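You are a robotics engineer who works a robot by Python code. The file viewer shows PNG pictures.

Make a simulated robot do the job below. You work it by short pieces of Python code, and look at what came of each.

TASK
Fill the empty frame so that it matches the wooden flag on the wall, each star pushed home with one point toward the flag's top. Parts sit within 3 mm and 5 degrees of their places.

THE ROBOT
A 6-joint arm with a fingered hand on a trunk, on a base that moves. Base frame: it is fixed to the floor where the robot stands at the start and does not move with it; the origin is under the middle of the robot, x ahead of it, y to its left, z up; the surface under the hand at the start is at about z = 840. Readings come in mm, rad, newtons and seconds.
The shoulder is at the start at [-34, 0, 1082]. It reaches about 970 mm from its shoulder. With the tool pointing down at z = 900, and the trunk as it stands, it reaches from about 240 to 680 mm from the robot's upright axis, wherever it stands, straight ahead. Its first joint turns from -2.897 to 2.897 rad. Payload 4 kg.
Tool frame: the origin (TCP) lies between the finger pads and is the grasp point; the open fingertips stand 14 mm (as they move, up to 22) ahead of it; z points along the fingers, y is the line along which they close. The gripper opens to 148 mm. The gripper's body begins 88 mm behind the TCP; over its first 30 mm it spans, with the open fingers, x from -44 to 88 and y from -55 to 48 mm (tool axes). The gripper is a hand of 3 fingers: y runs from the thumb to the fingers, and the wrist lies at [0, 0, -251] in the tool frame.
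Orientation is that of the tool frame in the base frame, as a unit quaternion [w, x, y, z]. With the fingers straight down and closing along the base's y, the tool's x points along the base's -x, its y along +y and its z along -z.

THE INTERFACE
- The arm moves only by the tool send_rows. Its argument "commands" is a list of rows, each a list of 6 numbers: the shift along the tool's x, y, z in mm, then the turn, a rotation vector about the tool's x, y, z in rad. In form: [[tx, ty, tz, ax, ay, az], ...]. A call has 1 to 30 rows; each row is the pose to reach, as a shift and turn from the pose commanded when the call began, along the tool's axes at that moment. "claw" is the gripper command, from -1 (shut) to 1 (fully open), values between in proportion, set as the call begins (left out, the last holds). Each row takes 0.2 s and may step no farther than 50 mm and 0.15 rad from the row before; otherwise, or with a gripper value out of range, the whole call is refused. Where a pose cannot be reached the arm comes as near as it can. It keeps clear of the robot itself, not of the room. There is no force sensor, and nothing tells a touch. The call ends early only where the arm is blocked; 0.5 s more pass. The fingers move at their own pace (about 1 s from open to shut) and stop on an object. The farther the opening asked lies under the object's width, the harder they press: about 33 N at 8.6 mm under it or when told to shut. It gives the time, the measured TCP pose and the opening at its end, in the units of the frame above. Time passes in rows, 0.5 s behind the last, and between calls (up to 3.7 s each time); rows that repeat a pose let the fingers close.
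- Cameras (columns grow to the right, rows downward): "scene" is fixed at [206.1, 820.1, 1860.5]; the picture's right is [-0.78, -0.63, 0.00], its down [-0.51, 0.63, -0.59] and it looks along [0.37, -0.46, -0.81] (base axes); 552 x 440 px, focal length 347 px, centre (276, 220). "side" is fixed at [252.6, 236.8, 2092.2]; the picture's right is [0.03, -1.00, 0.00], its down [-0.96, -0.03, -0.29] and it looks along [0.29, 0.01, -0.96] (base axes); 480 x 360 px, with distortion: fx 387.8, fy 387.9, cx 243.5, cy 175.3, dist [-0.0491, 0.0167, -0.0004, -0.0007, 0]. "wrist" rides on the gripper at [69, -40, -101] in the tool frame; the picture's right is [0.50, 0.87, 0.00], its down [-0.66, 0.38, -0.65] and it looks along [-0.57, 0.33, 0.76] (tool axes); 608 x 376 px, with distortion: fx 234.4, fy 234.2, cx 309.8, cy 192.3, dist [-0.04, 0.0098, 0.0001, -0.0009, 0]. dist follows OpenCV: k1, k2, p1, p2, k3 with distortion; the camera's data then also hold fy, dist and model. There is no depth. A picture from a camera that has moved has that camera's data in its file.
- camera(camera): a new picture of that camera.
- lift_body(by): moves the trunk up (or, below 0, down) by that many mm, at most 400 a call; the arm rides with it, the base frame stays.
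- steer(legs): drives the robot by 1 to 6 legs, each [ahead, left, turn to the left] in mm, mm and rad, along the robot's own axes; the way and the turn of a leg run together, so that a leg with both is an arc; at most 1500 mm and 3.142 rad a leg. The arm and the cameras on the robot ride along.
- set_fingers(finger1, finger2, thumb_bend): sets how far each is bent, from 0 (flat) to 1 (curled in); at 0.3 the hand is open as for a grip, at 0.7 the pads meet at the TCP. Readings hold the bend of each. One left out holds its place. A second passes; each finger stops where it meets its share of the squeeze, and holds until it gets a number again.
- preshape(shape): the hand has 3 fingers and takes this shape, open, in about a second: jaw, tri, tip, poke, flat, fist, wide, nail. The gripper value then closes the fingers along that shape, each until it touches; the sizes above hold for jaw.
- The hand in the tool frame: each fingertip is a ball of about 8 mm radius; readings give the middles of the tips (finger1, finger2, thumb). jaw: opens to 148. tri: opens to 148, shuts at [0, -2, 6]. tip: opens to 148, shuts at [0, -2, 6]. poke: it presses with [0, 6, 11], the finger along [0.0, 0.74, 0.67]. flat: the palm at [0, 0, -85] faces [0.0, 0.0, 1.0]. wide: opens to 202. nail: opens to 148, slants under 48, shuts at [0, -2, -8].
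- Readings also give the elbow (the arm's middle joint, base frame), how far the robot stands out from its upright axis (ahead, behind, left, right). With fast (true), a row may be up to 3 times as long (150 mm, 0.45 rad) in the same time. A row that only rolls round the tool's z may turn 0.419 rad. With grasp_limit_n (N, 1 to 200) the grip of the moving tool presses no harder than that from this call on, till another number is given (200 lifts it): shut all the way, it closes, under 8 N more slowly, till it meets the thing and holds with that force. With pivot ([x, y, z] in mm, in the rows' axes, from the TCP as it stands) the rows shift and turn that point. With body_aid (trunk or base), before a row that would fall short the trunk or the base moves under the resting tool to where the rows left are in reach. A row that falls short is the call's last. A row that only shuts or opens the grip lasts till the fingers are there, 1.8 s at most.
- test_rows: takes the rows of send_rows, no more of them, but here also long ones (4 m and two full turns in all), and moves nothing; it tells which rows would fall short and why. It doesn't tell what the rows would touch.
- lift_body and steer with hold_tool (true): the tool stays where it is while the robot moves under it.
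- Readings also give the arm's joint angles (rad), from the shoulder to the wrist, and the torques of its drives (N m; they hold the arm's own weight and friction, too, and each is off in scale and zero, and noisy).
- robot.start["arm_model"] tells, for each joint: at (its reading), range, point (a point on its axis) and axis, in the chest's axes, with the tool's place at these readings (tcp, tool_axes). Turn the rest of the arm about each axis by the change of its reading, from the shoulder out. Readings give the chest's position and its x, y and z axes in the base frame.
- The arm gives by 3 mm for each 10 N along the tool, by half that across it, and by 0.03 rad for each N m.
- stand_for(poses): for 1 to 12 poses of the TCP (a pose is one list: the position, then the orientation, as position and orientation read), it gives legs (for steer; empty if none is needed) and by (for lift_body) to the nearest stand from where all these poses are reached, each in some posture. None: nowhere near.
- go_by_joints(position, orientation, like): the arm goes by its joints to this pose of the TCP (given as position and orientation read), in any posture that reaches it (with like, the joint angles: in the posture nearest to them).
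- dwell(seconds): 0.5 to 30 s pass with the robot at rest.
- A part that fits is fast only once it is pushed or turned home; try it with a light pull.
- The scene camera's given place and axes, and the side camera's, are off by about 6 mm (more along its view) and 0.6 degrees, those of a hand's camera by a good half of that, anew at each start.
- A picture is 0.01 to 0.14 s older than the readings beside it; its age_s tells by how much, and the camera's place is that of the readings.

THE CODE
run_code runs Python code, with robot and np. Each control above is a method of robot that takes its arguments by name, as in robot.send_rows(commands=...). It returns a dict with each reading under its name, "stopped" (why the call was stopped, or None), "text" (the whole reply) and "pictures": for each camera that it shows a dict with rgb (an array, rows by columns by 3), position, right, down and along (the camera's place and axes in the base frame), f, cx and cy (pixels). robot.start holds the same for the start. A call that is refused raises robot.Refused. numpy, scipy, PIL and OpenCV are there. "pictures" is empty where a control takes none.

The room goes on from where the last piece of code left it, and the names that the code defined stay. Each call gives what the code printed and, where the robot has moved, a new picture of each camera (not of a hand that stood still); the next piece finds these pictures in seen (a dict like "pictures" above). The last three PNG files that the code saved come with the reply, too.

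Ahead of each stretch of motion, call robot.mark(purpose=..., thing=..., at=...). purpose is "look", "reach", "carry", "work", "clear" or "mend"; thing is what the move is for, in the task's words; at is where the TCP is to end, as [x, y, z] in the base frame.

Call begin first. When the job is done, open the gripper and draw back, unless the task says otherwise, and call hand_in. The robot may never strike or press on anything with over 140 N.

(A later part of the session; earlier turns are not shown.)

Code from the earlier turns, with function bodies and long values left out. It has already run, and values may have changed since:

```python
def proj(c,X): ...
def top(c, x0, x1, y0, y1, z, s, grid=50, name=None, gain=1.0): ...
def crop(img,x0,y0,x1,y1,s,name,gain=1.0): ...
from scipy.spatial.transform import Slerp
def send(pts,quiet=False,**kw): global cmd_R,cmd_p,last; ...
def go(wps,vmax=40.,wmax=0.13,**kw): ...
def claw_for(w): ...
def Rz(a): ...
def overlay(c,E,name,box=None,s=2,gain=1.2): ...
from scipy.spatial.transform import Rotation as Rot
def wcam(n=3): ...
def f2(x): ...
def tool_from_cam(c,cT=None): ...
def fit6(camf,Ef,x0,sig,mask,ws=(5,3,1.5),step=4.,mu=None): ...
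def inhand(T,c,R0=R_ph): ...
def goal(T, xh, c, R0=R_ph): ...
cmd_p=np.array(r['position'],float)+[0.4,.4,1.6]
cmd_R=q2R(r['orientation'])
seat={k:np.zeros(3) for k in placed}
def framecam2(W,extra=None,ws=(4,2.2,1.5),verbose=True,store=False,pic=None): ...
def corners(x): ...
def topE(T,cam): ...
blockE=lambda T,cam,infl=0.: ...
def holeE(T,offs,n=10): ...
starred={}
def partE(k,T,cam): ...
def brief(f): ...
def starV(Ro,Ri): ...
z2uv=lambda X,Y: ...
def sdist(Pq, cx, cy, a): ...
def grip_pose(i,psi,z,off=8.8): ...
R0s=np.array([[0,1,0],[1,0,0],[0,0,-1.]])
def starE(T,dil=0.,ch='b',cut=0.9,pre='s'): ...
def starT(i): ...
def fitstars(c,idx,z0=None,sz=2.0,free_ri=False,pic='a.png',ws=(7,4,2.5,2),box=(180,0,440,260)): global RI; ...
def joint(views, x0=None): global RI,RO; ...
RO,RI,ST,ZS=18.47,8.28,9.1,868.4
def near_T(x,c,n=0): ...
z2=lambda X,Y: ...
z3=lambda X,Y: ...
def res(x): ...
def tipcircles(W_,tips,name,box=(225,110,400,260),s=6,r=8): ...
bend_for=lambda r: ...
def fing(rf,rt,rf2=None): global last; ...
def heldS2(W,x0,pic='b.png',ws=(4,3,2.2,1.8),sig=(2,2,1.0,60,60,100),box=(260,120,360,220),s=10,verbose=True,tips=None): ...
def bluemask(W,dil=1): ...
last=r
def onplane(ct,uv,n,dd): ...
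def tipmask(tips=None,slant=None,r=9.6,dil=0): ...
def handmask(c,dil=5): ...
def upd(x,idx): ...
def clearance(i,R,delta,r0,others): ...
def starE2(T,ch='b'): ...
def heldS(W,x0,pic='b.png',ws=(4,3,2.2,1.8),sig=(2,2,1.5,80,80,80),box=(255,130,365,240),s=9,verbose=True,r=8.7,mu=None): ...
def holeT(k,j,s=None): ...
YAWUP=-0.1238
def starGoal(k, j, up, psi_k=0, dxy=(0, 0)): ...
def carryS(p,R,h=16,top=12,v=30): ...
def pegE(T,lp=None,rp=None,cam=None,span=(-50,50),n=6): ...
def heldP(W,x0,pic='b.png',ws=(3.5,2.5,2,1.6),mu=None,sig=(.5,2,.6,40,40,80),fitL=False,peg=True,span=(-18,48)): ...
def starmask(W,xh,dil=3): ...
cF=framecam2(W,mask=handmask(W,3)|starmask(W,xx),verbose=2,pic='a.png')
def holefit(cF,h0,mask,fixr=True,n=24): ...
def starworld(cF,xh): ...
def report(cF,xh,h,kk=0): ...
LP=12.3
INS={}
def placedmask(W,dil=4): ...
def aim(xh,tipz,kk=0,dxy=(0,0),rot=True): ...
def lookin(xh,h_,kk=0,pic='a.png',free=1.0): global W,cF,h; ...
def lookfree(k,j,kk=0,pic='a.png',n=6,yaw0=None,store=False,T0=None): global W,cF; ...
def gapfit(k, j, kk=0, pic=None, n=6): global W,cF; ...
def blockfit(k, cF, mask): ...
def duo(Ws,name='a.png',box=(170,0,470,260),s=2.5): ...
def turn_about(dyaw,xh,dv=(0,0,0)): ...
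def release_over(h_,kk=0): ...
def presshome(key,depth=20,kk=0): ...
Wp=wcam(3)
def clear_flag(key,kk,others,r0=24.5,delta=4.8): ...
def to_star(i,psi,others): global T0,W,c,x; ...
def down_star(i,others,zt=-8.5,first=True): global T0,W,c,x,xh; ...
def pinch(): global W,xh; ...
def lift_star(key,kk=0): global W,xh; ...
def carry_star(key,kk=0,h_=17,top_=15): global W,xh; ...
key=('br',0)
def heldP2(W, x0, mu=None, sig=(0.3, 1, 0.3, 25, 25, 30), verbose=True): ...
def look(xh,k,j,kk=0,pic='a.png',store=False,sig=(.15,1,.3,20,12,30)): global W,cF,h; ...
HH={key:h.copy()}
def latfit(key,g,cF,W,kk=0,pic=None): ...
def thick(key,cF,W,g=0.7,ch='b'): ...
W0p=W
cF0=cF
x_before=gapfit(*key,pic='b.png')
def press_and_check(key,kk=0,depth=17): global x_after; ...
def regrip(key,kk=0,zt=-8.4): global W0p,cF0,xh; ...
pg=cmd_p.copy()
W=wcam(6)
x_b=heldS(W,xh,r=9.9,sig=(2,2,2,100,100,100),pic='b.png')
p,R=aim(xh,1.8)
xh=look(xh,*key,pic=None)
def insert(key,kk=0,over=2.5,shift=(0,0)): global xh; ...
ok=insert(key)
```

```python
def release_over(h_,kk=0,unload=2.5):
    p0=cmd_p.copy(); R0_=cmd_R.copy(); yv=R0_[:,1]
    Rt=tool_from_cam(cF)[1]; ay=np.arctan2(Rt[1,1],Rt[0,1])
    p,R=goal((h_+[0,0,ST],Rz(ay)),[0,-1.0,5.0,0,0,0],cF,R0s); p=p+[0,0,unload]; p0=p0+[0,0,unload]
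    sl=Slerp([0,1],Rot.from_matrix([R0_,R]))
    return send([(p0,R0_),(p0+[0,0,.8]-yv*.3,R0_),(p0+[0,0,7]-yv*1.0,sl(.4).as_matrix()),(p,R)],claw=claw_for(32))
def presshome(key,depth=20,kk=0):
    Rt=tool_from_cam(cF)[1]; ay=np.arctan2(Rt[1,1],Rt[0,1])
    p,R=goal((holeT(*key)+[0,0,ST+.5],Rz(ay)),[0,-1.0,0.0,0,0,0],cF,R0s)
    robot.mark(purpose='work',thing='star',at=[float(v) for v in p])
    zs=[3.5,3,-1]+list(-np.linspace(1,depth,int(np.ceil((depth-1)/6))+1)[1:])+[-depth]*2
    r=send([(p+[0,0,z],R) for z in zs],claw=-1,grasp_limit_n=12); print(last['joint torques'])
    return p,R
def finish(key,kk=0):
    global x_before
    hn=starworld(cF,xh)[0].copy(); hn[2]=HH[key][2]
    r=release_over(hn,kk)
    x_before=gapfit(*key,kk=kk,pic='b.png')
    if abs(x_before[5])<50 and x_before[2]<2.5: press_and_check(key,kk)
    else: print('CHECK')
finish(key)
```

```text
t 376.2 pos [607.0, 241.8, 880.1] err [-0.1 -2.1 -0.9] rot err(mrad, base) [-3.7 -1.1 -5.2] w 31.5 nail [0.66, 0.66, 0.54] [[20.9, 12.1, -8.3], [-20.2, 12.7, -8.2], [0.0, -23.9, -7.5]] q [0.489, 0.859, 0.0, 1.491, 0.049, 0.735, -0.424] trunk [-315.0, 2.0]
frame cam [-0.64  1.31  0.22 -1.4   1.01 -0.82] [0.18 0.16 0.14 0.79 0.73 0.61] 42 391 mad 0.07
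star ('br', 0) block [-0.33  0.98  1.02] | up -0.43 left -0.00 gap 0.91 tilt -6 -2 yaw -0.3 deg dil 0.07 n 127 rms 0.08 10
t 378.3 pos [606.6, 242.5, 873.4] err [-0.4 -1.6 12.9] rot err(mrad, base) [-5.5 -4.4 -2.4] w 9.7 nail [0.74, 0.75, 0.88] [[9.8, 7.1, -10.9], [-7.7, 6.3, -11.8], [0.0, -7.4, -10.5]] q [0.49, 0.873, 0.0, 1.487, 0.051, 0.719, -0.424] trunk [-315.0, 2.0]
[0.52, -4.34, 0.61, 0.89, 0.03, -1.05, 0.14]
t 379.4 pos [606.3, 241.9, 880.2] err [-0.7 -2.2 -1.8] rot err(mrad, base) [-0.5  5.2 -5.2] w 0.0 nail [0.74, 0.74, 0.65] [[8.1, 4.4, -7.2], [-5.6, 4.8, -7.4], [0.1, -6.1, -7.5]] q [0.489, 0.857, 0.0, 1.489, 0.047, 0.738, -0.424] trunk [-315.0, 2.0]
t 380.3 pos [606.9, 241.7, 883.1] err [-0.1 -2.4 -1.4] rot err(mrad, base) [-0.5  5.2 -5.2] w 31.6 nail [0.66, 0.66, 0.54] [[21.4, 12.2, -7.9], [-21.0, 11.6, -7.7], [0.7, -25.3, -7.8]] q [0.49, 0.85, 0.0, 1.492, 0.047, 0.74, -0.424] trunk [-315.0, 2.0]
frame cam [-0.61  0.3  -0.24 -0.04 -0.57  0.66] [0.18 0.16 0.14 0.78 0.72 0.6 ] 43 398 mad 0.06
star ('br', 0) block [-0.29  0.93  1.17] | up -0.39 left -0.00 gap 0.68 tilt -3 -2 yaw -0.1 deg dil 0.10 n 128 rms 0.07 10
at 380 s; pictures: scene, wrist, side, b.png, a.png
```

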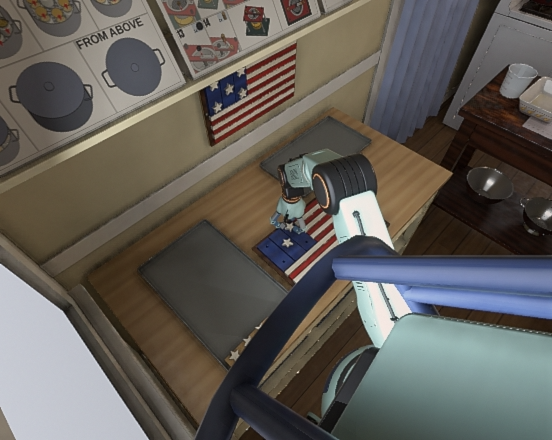

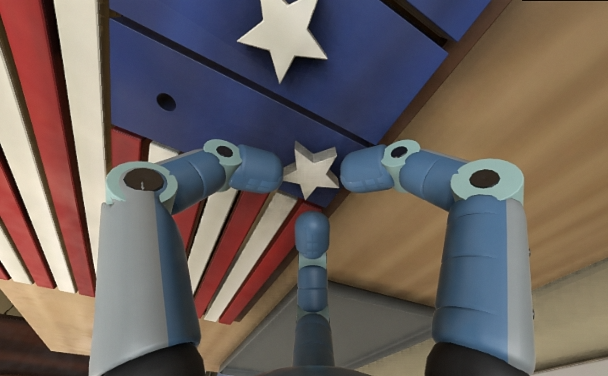

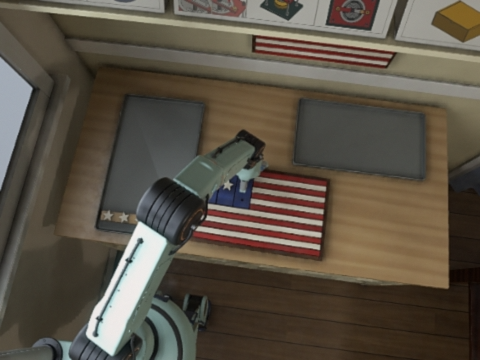

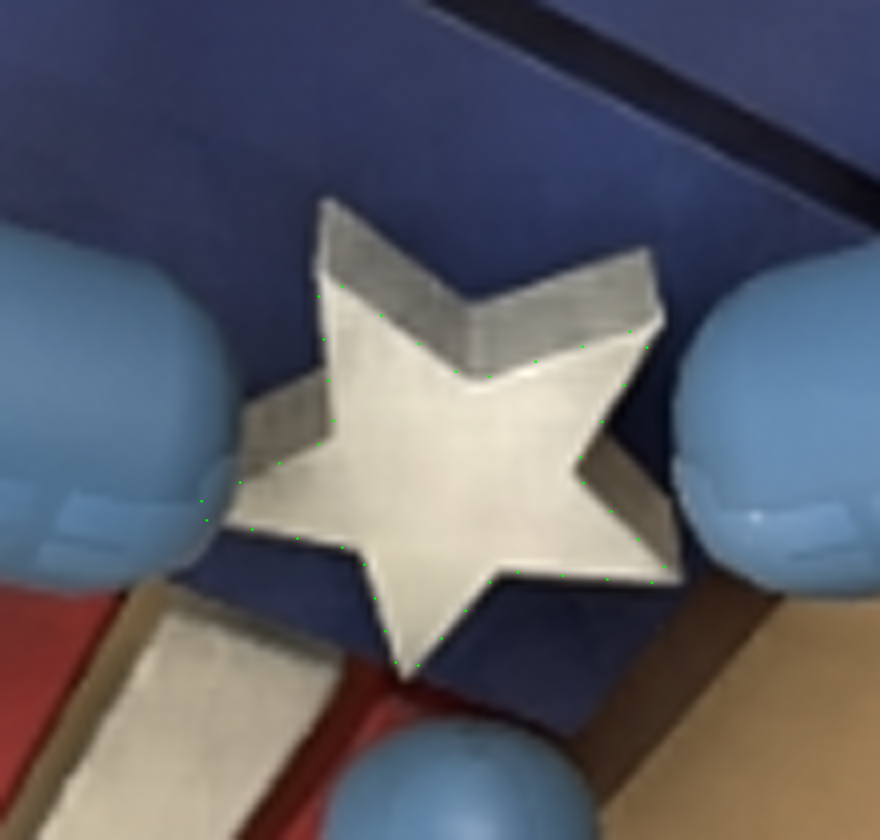

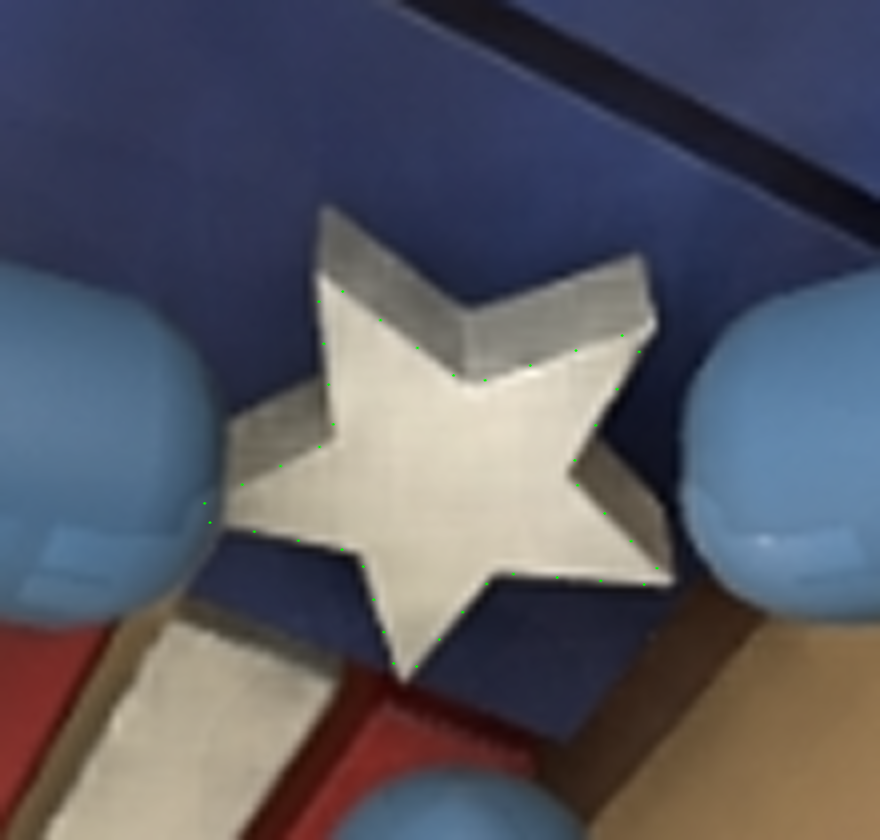

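```python
def gapfit(k,j,kk=0,pic=None,n=6):
    global W,cF
    W=wcam(n); key=(k,j)
    if key not in INS: INS[key]=(holeT(k,j)+[0,0,ST],Rz(YAWUP+kk*2*np.pi/5))
    starred[key]=True
    cF=framecam2(W,mask=handmask(W,3)|placedmask(W),store=True); h0=holeT(k,j)
    v=cF['position']-h0; v[2]=0; v/=np.linalg.norm(v); t=np.array([v[1],-v[0],0])
    def Tf(x): return (h0+t*x[0]+v*x[1]+[0,0,ST+x[2]],Rz(YAWUP)@Rot.from_rotvec(x[3:6]/1000).as_matrix()@Rz(kk*2*np.pi/5))
    Ef=lambda x:starE(Tf(x),dil=x[6])
    x,sd,D=fit6(lambda x:cF,Ef,np.r_[0,0,0.6,0,0,0,.1],np.r_[2,0.02,10,100,100,400,.5],handmask(W,0),ws=(5,3,2.2,1.8),step=1.2)
    a=np.concatenate(list(D.values()))
    print('star',key,'block',seat[k].round(2),'| cross %.2f gap %.2f tilt %.0f %.0f yaw %.1f deg dil %.2f'%(x[0],x[2],x[3],x[4],np.degrees(x[5]/1000),x[6]),'n',len(a),'rms %.2f'%a.std(),len(D))
    INS[key]=Tf(x)
    if pic:
        u=proj(cF,Tf(x)[0][None])[0].astype(int); overlay(cF,Ef(x),pic,(max(u[0]-55,0),max(u[1]-60,0),u[0]+55,u[1]+45),8,1.3)
    return x
Wbr2,cFbr2=W,cF
for g in (0,1): latfit(('bm',0),g,cF,W)
for g in (0,1): latfit(('br',0),g,cF,W)
key=('bm',0); kk=1
print(clear_flag(key,1,[('br',0)]))
p,R=goal((holeT(*key)+[0,0,ST+.6],Rz(YAWUP+2*np.pi/5)),[-0.5,-4.4,6.5,0,0,0],cF,R0s)
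robot.mark(purpose='mend',thing='star',at=[float(v) for v in p-[0,0,15]])
sl=Slerp([0,1],Rot.from_matrix([cmd_R,R])); p0=cmd_p.copy()
r=go([(p0*.9+p*.1+[0,0,5],sl(.08).as_matrix(),12),(p0*.1+p*.9+[0,0,5],sl(.92).as_matrix(),14),(p,R,12)],wmax=0.145)
x_=gapfit(*key,kk=1,pic='a.png'); print(inhand(INS[key],cF,R0s))
for g in (0,1): latfit(('bm',0),g,cF,W)
for g in (0,1): latfit(('br',0),g,cF,W)
```

```text
('bm', 0) gap 0 -> up -0.28 left -0.24 yaw -0.2 deg dil 0.14 n 155 rms 0.09 LOS slope [0.03 0.14]
('bm', 0) gap 1 -> up -0.25 left -0.11 yaw -0.2 deg dil 0.07 n 157 rms 0.09 LOS slope [0.03 0.14]
('br', 0) gap 0 -> up -0.15 left -0.45 yaw -0.2 deg dil 0.15 n 126 rms 0.07 LOS slope [-0.35  0.66]
('br', 0) gap 1 -> up -0.50 left 0.21 yaw -0.1 deg dil 0.08 n 127 rms 0.08 LOS slope [-0.35  0.66]
[54.7 38.7 26.5]
t 382.7 pos [574.3, 305.4, 882.7] err [-0.5 -1.9 -0.8] rot err(mrad, base) [ 3.7 -1.9 -5.2] w 32.0 nail [0.66, 0.66, 0.54] [[21.4, 12.2, -7.9], [-21.0, 11.6, -7.7], [0.7, -25.3, -7.8]] q [0.421, 0.737, 0.0, 1.747, 0.065, 0.593, -1.655] trunk [-315.0, 2.0]
frame cam [-2.05  0.56 -0.16  6.75  1.78  3.45] [0.21 0.18 0.12 1.04 0.97 0.71] 1 388 mad 0.15
star ('bm', 0) block [-0.42  0.7  -0.28] | cross 0.00 gap 0.73 tilt -4 -3 yaw -0.3 deg dil 0.11 n 120 rms 0.10 10
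[ -0.65305753  -3.92157318   7.1939887    9.83411411 -12.26399907   4.16357703]
('bm', 0) gap 0 -> up 0.52 left 0.10 yaw -0.2 deg dil 0.17 n 117 rms 0.10 LOS slope [-0.73 -0.13]
('bm', 0) gap 1 -> up -0.20 left -0.04 yaw -0.2 deg dil 0.10 n 118 rms 0.10 LOS slope [-0.73 -0.13]
('br', 0) gap 0 -> up 0.56 left -0.18 yaw 0.0 deg dil 0.18 n 81 rms 0.12 LOS slope [-1.11  0.39]
('br', 0) gap 1 -> up -0.55 left 0.21 yaw 0.0 deg dil 0.12 n 82 rms 0.12 LOS slope [-1.11  0.39]
at 383 s; pictures: scene, wrist, side, a.png
```

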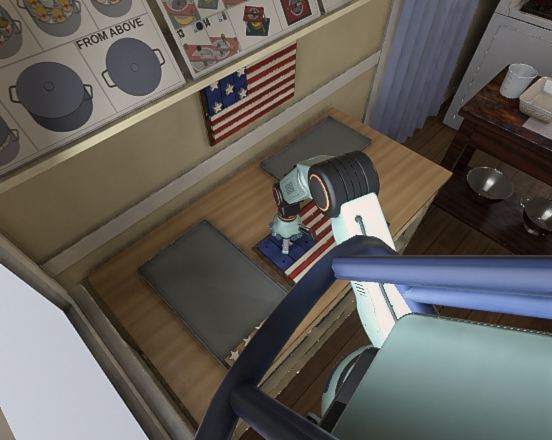

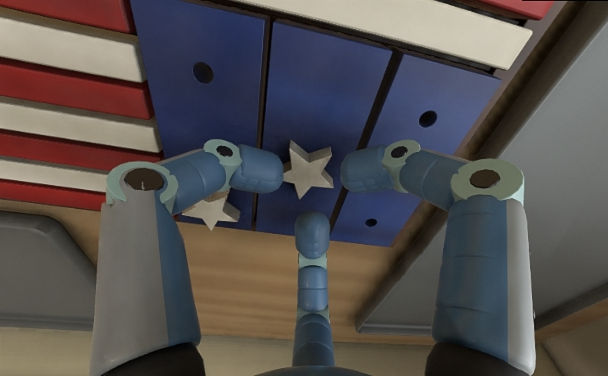

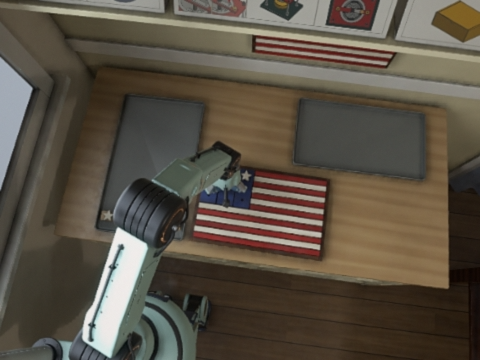

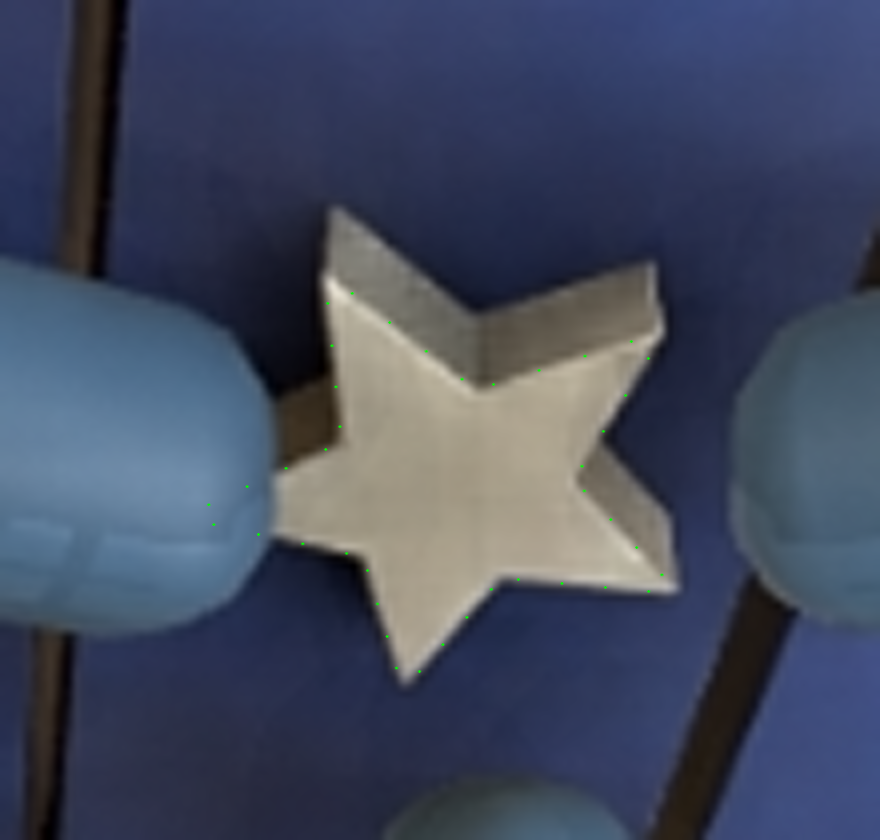

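```python
W=wcam(10); cF=framecam2(W,mask=handmask(W,3)|placedmask(W),verbose=2)
def holeLOS(cF,W,key):
    out=[]
    for g in (0,1):
        h0=holeT(*key)+[0,0,g]; hh,_=holefit(cF,h0,np.zeros((376,608),bool),fixr=False); out.append(Rz(YAWUP).T@(hh-holeT(*key)))
    return np.array(out)
A=holeLOS(cFbr2,Wbr2,('br',1)); B=holeLOS(cF,W,('br',1))
dA=A[1]-A[0]; dB=B[1]-B[0]; g=np.linalg.lstsq((dA-dB)[:2,None],(B[0]-A[0])[:2],rcond=None)[0]; print('hole height',g,A[0]+dA*g,B[0]+dB*g)
crop(W['rgb'],185,55,225,95,20,'a.png',2.5)
crop(W['rgb'],250,10,420,90,7,'b.png',2.0)
```

```text
frame cam [-1.84  0.43 -0.13  6.09  1.46  2.98] [0.21 0.18 0.12 1.04 0.98 0.71] 1 388 mad 0.13
{9: [-0.74, 0.04, -0.38], 11: [-0.16, -0.19, -0.36], 10: [-0.31, -0.23, 0.59], 13: [-0.06, 0.04, -0.11], 12: [0.15, -0.22, 0.3], 8: [-0.75, 0.24, 0.48], 1: [-0.35, 0.47, -0.89], 3: [0.44, 0.21, 0.0], 5: [-0.08, -0.04, 3.26], 7: [-0.0, 0.1, 2.15], 6: [-0.0, -0.15, -1.16], 2: [-0.11, 0.0, 2.09], 'br': [-0.38, 0.45, 0.24], 'bm': [-0.38, 0.56, -0.4], 'bl': [-0.21, -1.17, -2.95], 4: [0.3, -0.16, -0.89]}
FLa:1/-0.86 9et1:2/-0.01 8st1:11/0.11 8st-1:36/-0.48 8et1:5/-0.01 1st-1:11/0.01 3st-1:11/-0.00 5st-1:20/-0.00 7st-1:17/0.00 6st-1:18/0.01 2st-1:11/0.01 brsR:19/0.20 brsL:21/-0.19 brsN:8/0.00 brsF:6/-0.03 brh0_0:2/0.12 brh0_1:2/0.03 brh0_2:2/-0.04 brh0_3:2/-0.13 brh0_4:2/0.14 brh0_5:2/0.10 brh0_6:2/0.06 brh0_7:2/0.07 brh0_8:2/0.02 brh0_9:2/-0.08 bmsR:21/-0.28 bmsL:17/0.31 bmsN:16/0.02 bmsF:5/-0.08 blsR:18/0.15 blsL:16/-0.19 blsN:13/0.00 blsF:7/-0.15 blh0_0:2/-0.25 blh0_1:2/-0.15 blh0_2:2/-0.14 blh0_3:2/-0.50 blh0_4:2/-0.74 blh0_5:2/-0.42 blh0_6:2/-0.22 blh0_7:2/-0.11 blh0_8:2/-0.23 blh0_9:2/-0.31 blh1_0:2/0.06 blh1_1:2/0.02 blh1_2:2/0.08 blh1_3:2/0.10 blh1_4:2/0.02 blh1_5:2/0.12 blh1_6:2/-0.00 blh1_7:2/0.14 blh1_8:2/0.13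 blh1_9:2/0.09 4st-1:18/0.00
hole [-0.16 -0.32] r 4.34 n 24 rms 0.12
hole [0.29 0.22] r 4.30 n 24 rms 0.12
hole [-0.    0.17] r 4.37 n 24 rms 0.12
hole [-0.27  0.56] r 4.33 n 24 rms 0.12
hole height [0.35273175] [ 0.0135941  -0.12888285  0.35273175] [-0.13589486  0.29311289  0.35273175]
at 383 s; pictures: a.png, b.png
```

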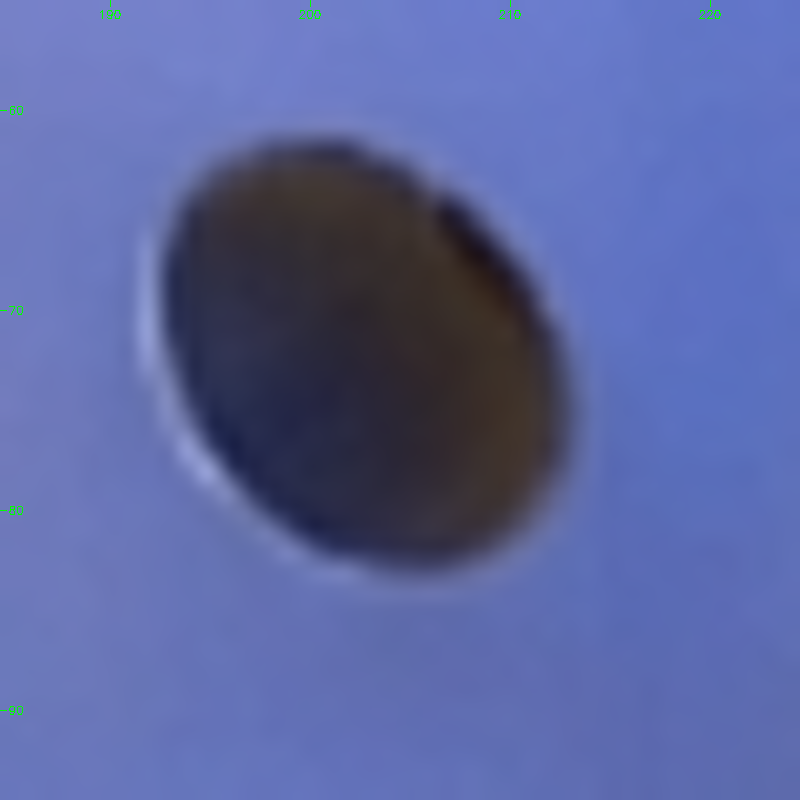

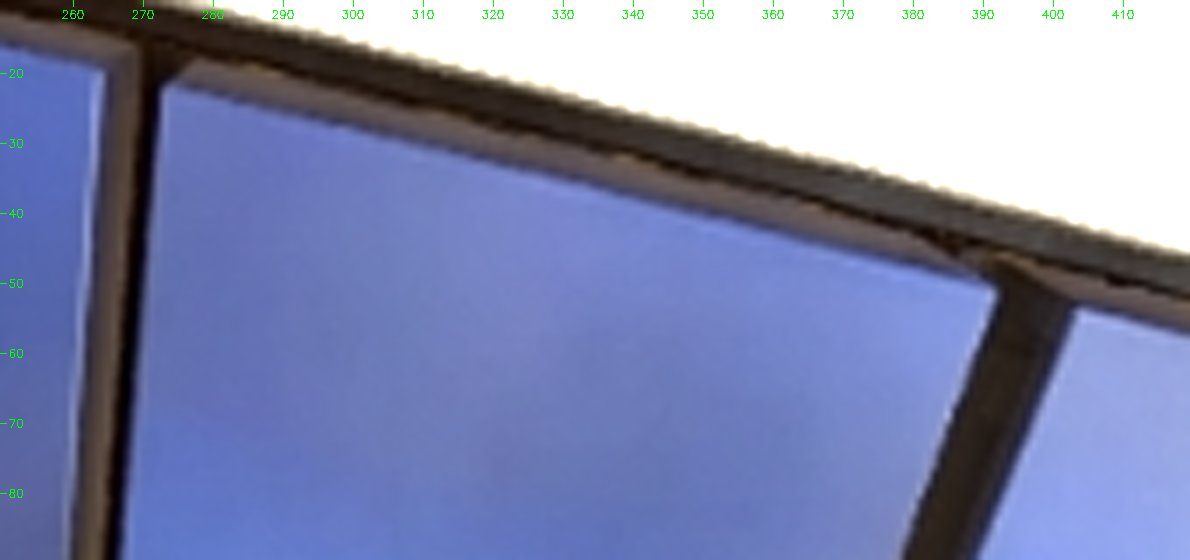

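```python
def botfit(W_,key,tips,store_c=None):
    lt=last['fingertips']; last['fingertips']=tips
    try:
        sv={k:v.copy() for k,v in seat.items()}; st=dict(starred); ins=dict(INS)
        if store_c is None:
            starred.pop(('br',0),None); INS.pop(('br',0),None)
        c_=framecam2(W_,mask=handmask(W_,3)|placedmask(W_),store=True); h0=holeT(*key)
        seat.update(sv); starred.update(st); INS.update(ins)
        Tf=lambda x:(h0+Rz(YAWUP)@[x[0],0,ST+x[1]],Rz(YAWUP+x[2]/1000))
        for names in (('b2','b3'),('s3',),('s2','s3')):
            Ef=lambda x:{k:v for k,v in starE2(Tf(x)).items() if k in names}
            x,sd,D=fit6(lambda x:c_,Ef,[-.3,.6,-5],[1 if len(names)>1 else .01,5,10],tipmask(r=9.9),ws=(3,2.2,1.8),step=1.)
            print(names,x.round(2),{k:len(v) for k,v in D.items()})
    finally: last['fingertips']=lt
botfit(Wp,('bm',0),[[8.8, 4.8, -14.0], [-6.9, 4.3, -14.7], [0.0, -5.9, -14.9]])
print('rest (top-based 0.68):'); botfit(Wbr2,('br',0),[[21.4, 12.2, -7.9], [-21.0, 11.6, -7.7], [0.7, -25.3, -7.8]],store_c=1)
```

```text
frame cam [ 1.4   0.93  0.7   0.08 -1.33 -0.52] [0.14 0.11 0.04 0.6  0.59 0.52] 23 401 mad 0.10
('b2', 'b3') [ 0.    1.02 -3.52] {'b2': 14, 'b3': 13}
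('s3',) [-0.3   0.38 -5.07] {'s3': 19}
('s2', 's3') [-0.21  0.3   0.76] {'s2': 19, 's3': 19}
rest (top-based 0.68):
frame cam [-0.44  0.08 -0.44 -0.19 -0.68  0.62] [0.18 0.16 0.14 0.77 0.7  0.57] 43 399 mad 0.07
('b2', 'b3') [-0.32  0.26 -3.16] {'b2': 13, 'b3': 12}
('s3',) [-0.3   0.44 -4.06] {'s3': 18}
('s2', 's3') [-0.24  0.38 -0.04] {'s2': 18, 's3': 18}
at 383 s; pictures: none, as the robot has not moved
```

```python
Ts=INS[key]; a=np.arctan2(Ts[1][1,0],Ts[1][0,0])
p,R=goal((Ts[0],Rz(a)),[-0.55,-4.5,-8.4,0,0,0],cF,R0s); print(p-cmd_p)
robot.mark(purpose='work',thing='star',at=[float(v) for v in p])
r=send([(p+[0,0,9],R),(p+[0,0,2],R),(p,R)])
x_=gapfit(*key,kk=1); xh=inhand(INS[key],cF,R0s); print(xh.round(2)); W0p=W; cF0=cF
if abs(xh[0]+.5)<1.2 and -6.2<xh[1]<-3.2 and -9.5<xh[2]<-7.6:
    r=send([(cmd_p,cmd_R)],claw=-1,grasp_limit_n=1.5)
    xh=lookin(xh,holeT(*key),1,pic=None); Wa=W; cFa=cF
    pg=cmd_p.copy()
    r=send([(pg+[0,0,1.2],cmd_R),(pg+[0,0,2.2],cmd_R)])
    xh=lookin(xh,holeT(*key),1,free=2,pic=None); Wb=W; cFb=cF
    top(cF0,500,650,250,360,866.5,5,20,'c.png',1.8); top(cFa,500,650,250,360,866.5,5,20,'a.png',1.8); top(cFb,500,650,250,360,866.5,5,20,'b.png',1.8)
```

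```text
[  0.35460219   0.38391873 -15.57557418]
t 383.7 pos [573.5, 306.2, 867.5] err [-1.6 -1.5 -0.4] rot err(mrad, base) [-1.7  0.5  1. ] w 32.3 nail [0.66, 0.66, 0.54] [[21.4, 12.2, -7.9], [-21.0, 11.6, -7.7], [0.7, -25.3, -7.8]] q [0.415, 0.766, 0.0, 1.749, 0.044, 0.557, -1.634] trunk [-315.0, 2.0]
frame cam [-2.01  0.76 -0.86  2.53  1.21  1.2 ] [0.2  0.14 0.08 0.89 0.92 0.59] 1 385 mad 0.15
star ('bm', 0) block [-0.3   0.61 -0.38] | cross 0.00 gap 0.85 tilt -1 -6 yaw -0.3 deg dil 0.09 n 137 rms 0.10 10
[-0.33 -3.38 -8.21 -6.18 -4.72  4.47]
t 384.6 pos [573.4, 306.0, 867.1] err [-1.7 -1.7 -0.8] rot err(mrad, base) [-3.2  2.9 -0.9] w 23.6 nail [0.7, 0.7, 0.56] [[15.5, 9.2, -9.3], [-16.1, 9.7, -8.3], [-0.1, -21.1, -7.9]] q [0.414, 0.766, 0.0, 1.749, 0.044, 0.557, -1.634] trunk [-315.0, 2.0]
star in hand [ -0.3   -3.53  -9.27 -12.59   4.7  -11.58   0.12   0.14  12.3 ] n 89 rms 0.06 s2:14/-0.02 s3:16/0.02 s6:14/-0.01 s7:8/-0.00 s9:13/0.02 b2:12/0.02 b3:12/-0.02
frame cam [-1.92  0.72 -0.89  2.23  0.93  1.27] [0.2  0.16 0.11 0.9  0.93 0.71] 0 382 mad 0.16
peg tip - hole (up,left,z) [ -0.17  -0.07 -10.81] | star bottom [-0.15 -0.15  1.49] | rot [ 7.  2. 11.]
torques [1.14, -18.96, 0.62, -4.92, 0.05, -0.15, 0.17]
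t 385.3 pos [573.4, 305.8, 869.9] err [-1.7 -1.9 -0.2] rot err(mrad, base) [-3.2  2.9 -0.9] w 22.9 nail [0.7, 0.7, 0.56] [[16.2, 9.2, -7.6], [-16.1, 9.7, -8.3], [0.6, -20.2, -7.4]] q [0.414, 0.763, 0.0, 1.752, 0.044, 0.557, -1.632] trunk [-315.0, 2.0]
star in hand [ -0.24  -3.35  -9.03   0.07  -2.5  -17.76   0.07   0.18  12.3 ] n 89 rms 0.09 s2:15/-0.03 s3:14/0.02 s6:16/-0.01 s7:7/0.01 s9:14/0.01 b2:12/0.02 b3:11/-0.02
frame cam [-1.56 -0.56  0.7   1.93  2.33 -1.6 ] [0.19 0.16 0.11 0.9  0.9  0.71] 3 386 mad 0.15
peg tip - hole (up,left,z) [-0.62  0.59 -9.46] | star bottom [-0.64  0.67  2.84] | rot [-6. -2. 17.]
torques [0.93, -19.37, 0.67, -4.59, 0.0, -0.1, 0.22]
at 385 s; pictures: scene, wrist, side, c.png, a.png, b.png
```

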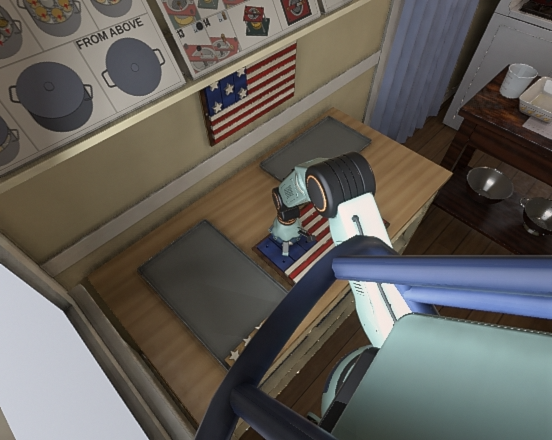

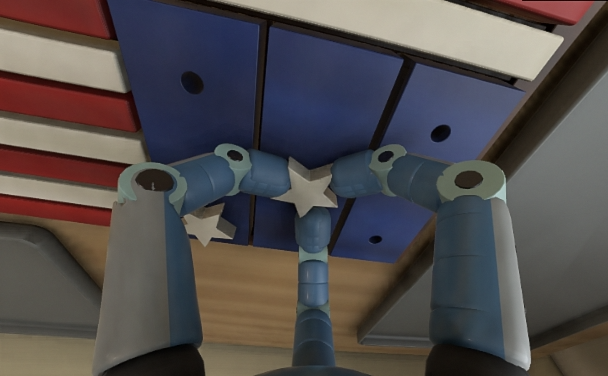

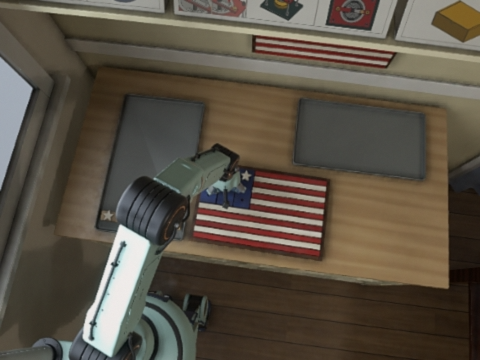

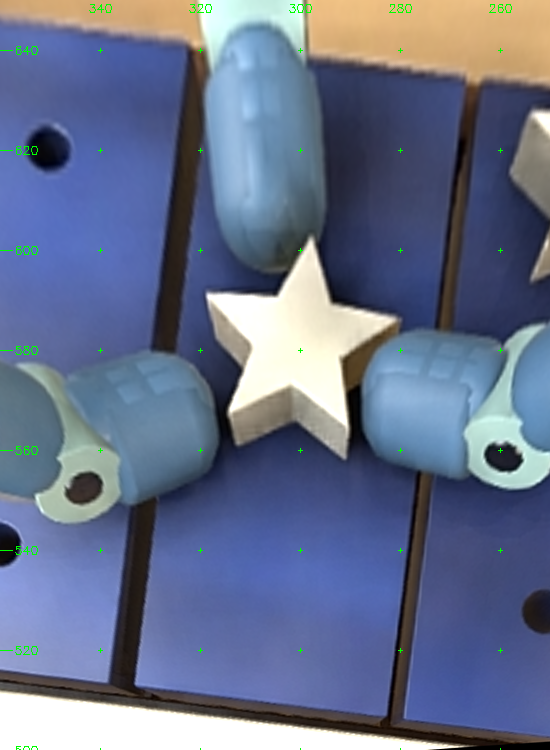

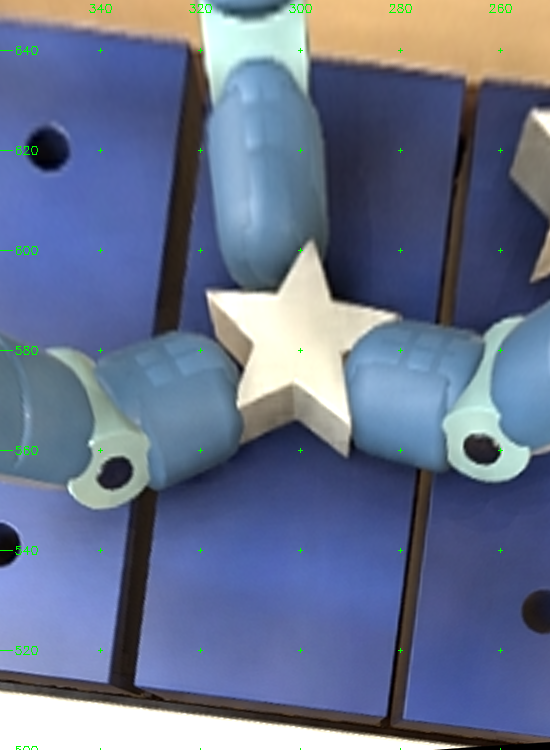

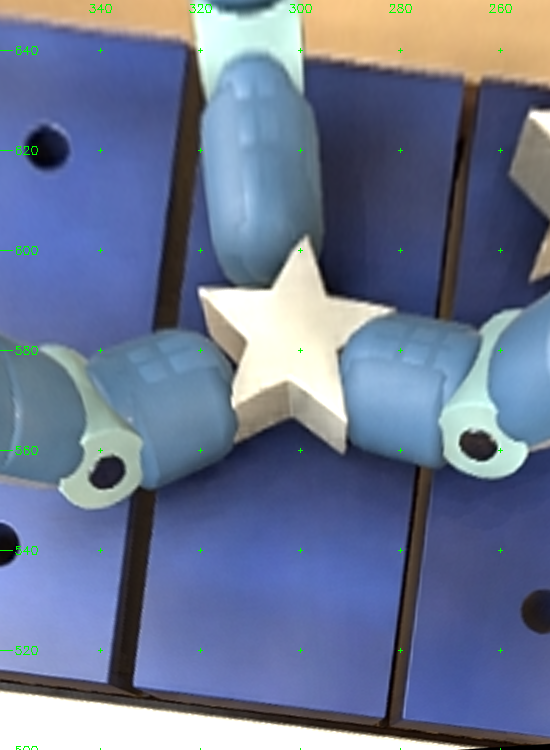

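```python
INS.pop(key); starred.pop(key)
pg=cmd_p.copy()
robot.mark(purpose='mend',thing='star',at=[float(v) for v in pg+[0,0,15]])
r=send([(pg+[0,0,2],cmd_R),(pg+[0,0,8],cmd_R),(pg+[0,0,15],cmd_R)],grasp_limit_n=5)
def regauge(x0,pic=None):
    global W
    W=wcam(6); f=np.array(last['fingertips'])
    xb=heldS(W,x0,r=9.9,sig=(2,2,2,100,100,100),pic=pic)
    xp=0.5*f[2,0]+0.12*(f[0,0]+f[1,0])
    return heldP(W,xb,mu=[xp*.6,xb[1],-9.2,xb[3],xb[4],xb[5]],sig=(.15,1,.25,25,25,30),peg=False,pic=None)[:6]
xh=regauge(xh)
xh=look(xh,*key,kk=1,store=True)
```

```text
t 386.3 pos [574.3, 306.1, 882.6] err [-0.8 -1.6 -2.5] rot err(mrad, base) [-3.2  2.9 -0.9] w 21.7 nail [0.71, 0.71, 0.57] [[14.5, 9.0, -9.0], [-14.3, 9.4, -8.4], [0.6, -20.2, -7.4]] q [0.415, 0.733, 0.0, 1.758, 0.042, 0.581, -1.632] trunk [-315.0, 2.0]
star in hand [  0.48  -4.49 -10.33 -40.92  -5.29 -18.38] n 103 rms 0.14 s0:14/-0.10 s1:5/-0.07 s2:15/-0.03 s3:15/0.03 s6:14/0.05 s7:9/-0.06 s9:7/-0.02 b2:12/0.04 b3:12/0.06
star in hand [ -0.04  -4.17  -9.67 -40.55 -18.93 -16.04  -0.02   0.15  12.3 ] n 85 rms 0.08 s2:15/0.02 s3:15/-0.00 s6:15/-0.01 s7:9/0.01 s9:7/-0.00 b2:12/-0.01 b3:12/0.01
star in hand [ -0.06  -4.16  -9.65 -40.6  -19.14 -16.02  -0.02   0.15  12.3 ] n 85 rms 0.08 s2:15/0.02 s3:15/-0.00 s6:15/-0.01 s7:9/0.01 s9:7/-0.01 b2:12/-0.01 b3:12/0.01
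frame cam [-0.53 -1.32 -0.21  3.16  2.45  1.13] [0.21 0.17 0.09 1.01 0.93 0.62] 4 399 mad 0.15
hole [ 0.22 -0.11] r 4.30 n 8 rms 0.34
peg tip - hole (up,left,z) [-0.46  0.55  5.35] | star bottom [-0.82  0.22 17.64] | rot [ 27. -30.  17.]
at 386 s; pictures: scene, wrist, side, a.png
```

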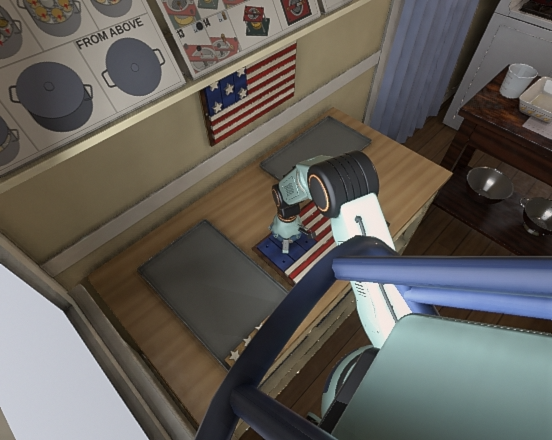

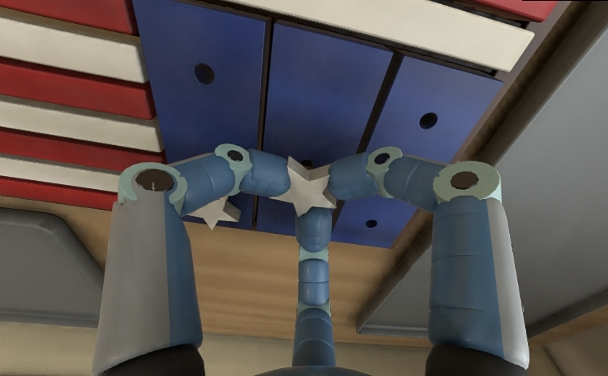

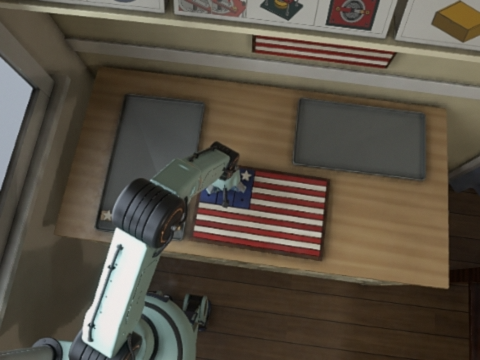

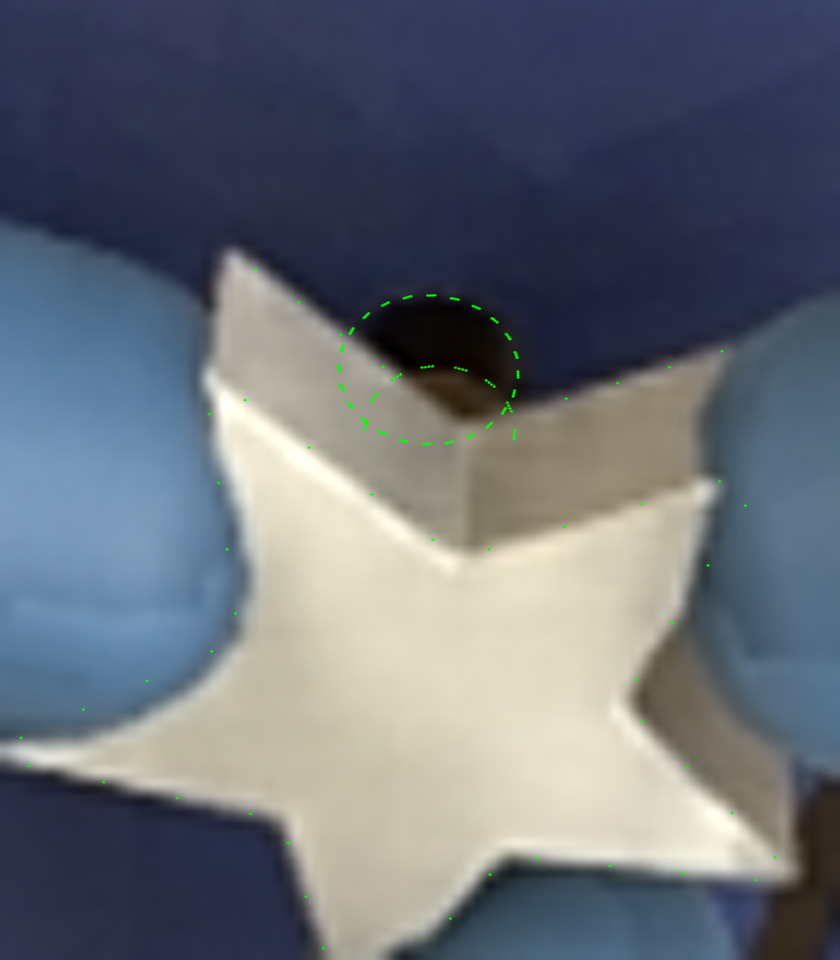

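```python
p,R=aim(xh,1.8,kk); r=send([(p,R)])
xh=look(xh,*key,kk=kk,pic=None)
ok=insert(key,kk)
if ok: finish(key,kk)
```

```text
t 386.9 pos [576.0, 306.1, 880.6] err [ 0.1 -1.2 -0.9] rot err(mrad, base) [-3.2 -4.3 -0.5] w 21.6 nail [0.71, 0.71, 0.56] [[14.5, 9.0, -9.0], [-13.8, 7.8, -8.6], [-0.1, -20.6, -8.2]] q [0.398, 0.749, 0.0, 1.735, -0.017, 0.604, -1.55] trunk [-315.0, 2.0]
star in hand [ -0.09  -4.37  -9.72 -46.89 -31.1   -6.59  -0.08   0.16  12.3 ] n 81 rms 0.08 s2:15/0.01 s3:17/0.01 s6:10/-0.02 s7:7/0.02 s9:8/0.01 b2:12/0.00 b3:12/0.00
frame cam [-1.44 -0.01  0.13  2.51  1.94 -0.24] [0.2  0.18 0.11 1.01 0.91 0.7 ] 2 396 mad 0.17
peg tip - hole (up,left,z) [1.05 0.2  2.45] | star bottom [ 0.84  0.16 14.74] | rot [  4. -18. -10.]
t 388.0 pos [574.6, 306.3, 873.2] err [-0.3 -0.9 -1.3] rot err(mrad, base) [-3.2 -4.3 -0.5] w 21.8 nail [0.71, 0.71, 0.56] [[15.0, 8.3, -8.6], [-13.8, 7.8, -8.6], [-0.1, -20.6, -8.2]] q [0.398, 0.761, 0.0, 1.737, -0.017, 0.588, -1.548] trunk [-315.0, 2.0]
star in hand [ -0.11  -4.61  -9.8  -47.5  -22.47  -0.18  -0.03   0.11  12.3 ] n 79 rms 0.05 s2:14/0.00 s3:17/-0.00 s6:9/-0.00 s7:8/0.01 s9:7/-0.01 b2:12/-0.01 b3:12/0.01
frame cam [-1.69  1.02 -0.2   2.06  1.55  0.44] [0.19 0.17 0.11 0.96 0.89 0.7 ] 5 392 mad 0.14
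peg tip - hole (up,left,z) [-0.38  0.09 -4.32] | star bottom [-0.52  0.    7.98] | rot [  7. -12. -17.]
torques [0.57, -19.11, 0.55, -5.19, -0.02, -0.19, 0.22]
t 388.8 pos [575.4, 305.5, 866.6] err [ 0.2 -1.7  2. ] rot err(mrad, base) [-3.3 -6.1 -2.4] w 22.4 nail [0.71, 0.71, 0.56] [[15.0, 8.3, -8.6], [-13.8, 8.3, -9.7], [-0.1, -20.6, -8.2]] q [0.398, 0.775, 0.0, 1.733, -0.019, 0.576, -1.56] trunk [-315.0, 2.0]
star in hand [ -0.11  -4.53 -10.2  -36.23 -22.41  -2.25   0.01   0.09  12.3 ] n 81 rms 0.06 s2:14/-0.00 s3:17/0.01 s6:12/-0.01 s7:8/0.01 s9:6/0.01 b2:12/0.00 b3:12/-0.00
frame cam [-1.79 -0.49 -1.45  0.96  2.7  -0.49] [0.17 0.14 0.11 0.82 0.84 0.66] 4 390 mad 0.15
peg tip - hole (up,left,z) [  0.05  -0.41 -10.57] | star bottom [-0.05 -0.34  1.73] | rot [-5. -9. -0.]
torques [0.87, -15.69, 0.71, -3.71, -0.05, -0.39, 0.21]
t 390.0 pos [572.7, 302.9, 880.2] err [-1.4 -1.4 -0.6] rot err(mrad, base) [-3.1 -1.3 -2.9] w 30.7 nail [0.67, 0.67, 0.54] [[19.6, 11.6, -7.9], [-19.9, 11.7, -7.3], [0.1, -23.8, -8.0]] q [0.422, 0.744, 0.0, 1.751, 0.051, 0.581, -1.644] trunk [-315.0, 2.0]
frame cam [-1.32 -0.32 -1.21  1.86  1.57 -1.26] [0.21 0.17 0.12 1.01 0.97 0.7 ] 1 396 mad 0.14
star ('bm', 0) block [-0.17  0.39  0.29] | cross -0.23 gap 0.94 tilt -6 -10 yaw -0.4 deg dil 0.08 n 124 rms 0.18 10
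t 392.1 pos [575.0, 301.9, 872.8] err [ 0.3 -2.2 13.1] rot err(mrad, base) [-6.6 -7.5 -0.9] w 10.8 nail [0.73, 0.74, 0.87] [[13.7, 6.2, -11.7], [-9.5, 6.9, -12.3], [-0.3, -2.7, -12.3]] q [0.422, 0.764, 0.0, 1.735, 0.056, 0.572, -1.651] trunk [-315.0, 2.0]
[0.03, -1.6, 0.78, 3.26, 0.31, -0.12, 0.16]
t 393.2 pos [573.8, 301.3, 880.9] err [-0.9 -2.8 -0.3] rot err(mrad, base) [-1.  -0.6 -0.9] w 0.1 nail [0.73, 0.73, 0.66] [[9.9, 5.2, -8.7], [-8.0, 5.9, -7.0], [-0.3, -5.0, -6.5]] q [0.424, 0.744, 0.0, 1.742, 0.056, 0.593, -1.649] trunk [-315.0, 2.0]
t 394.2 pos [573.8, 303.6, 882.9] err [-0.9 -0.5 -0.8] rot err(mrad, base) [-1.  -0.6 -0.9] w 32.1 nail [0.66, 0.66, 0.54] [[20.8, 11.8, -8.4], [-21.3, 12.5, -7.2], [-0.5, -24.6, -7.7]] q [0.422, 0.742, 0.0, 1.742, 0.054, 0.595, -1.649] trunk [-315.0, 2.0]
frame cam [-1.82 -0.12 -0.09  4.29  2.36  0.56] [0.21 0.18 0.12 1.03 0.97 0.7 ] 0 394 mad 0.14
star ('bm', 0) block [-0.19  0.36  0.66] | cross -0.19 gap 0.55 tilt -7 -9 yaw -0.5 deg dil 0.11 n 128 rms 0.16 10
at 394 s; pictures: scene, wrist, side, b.png, a.png
```

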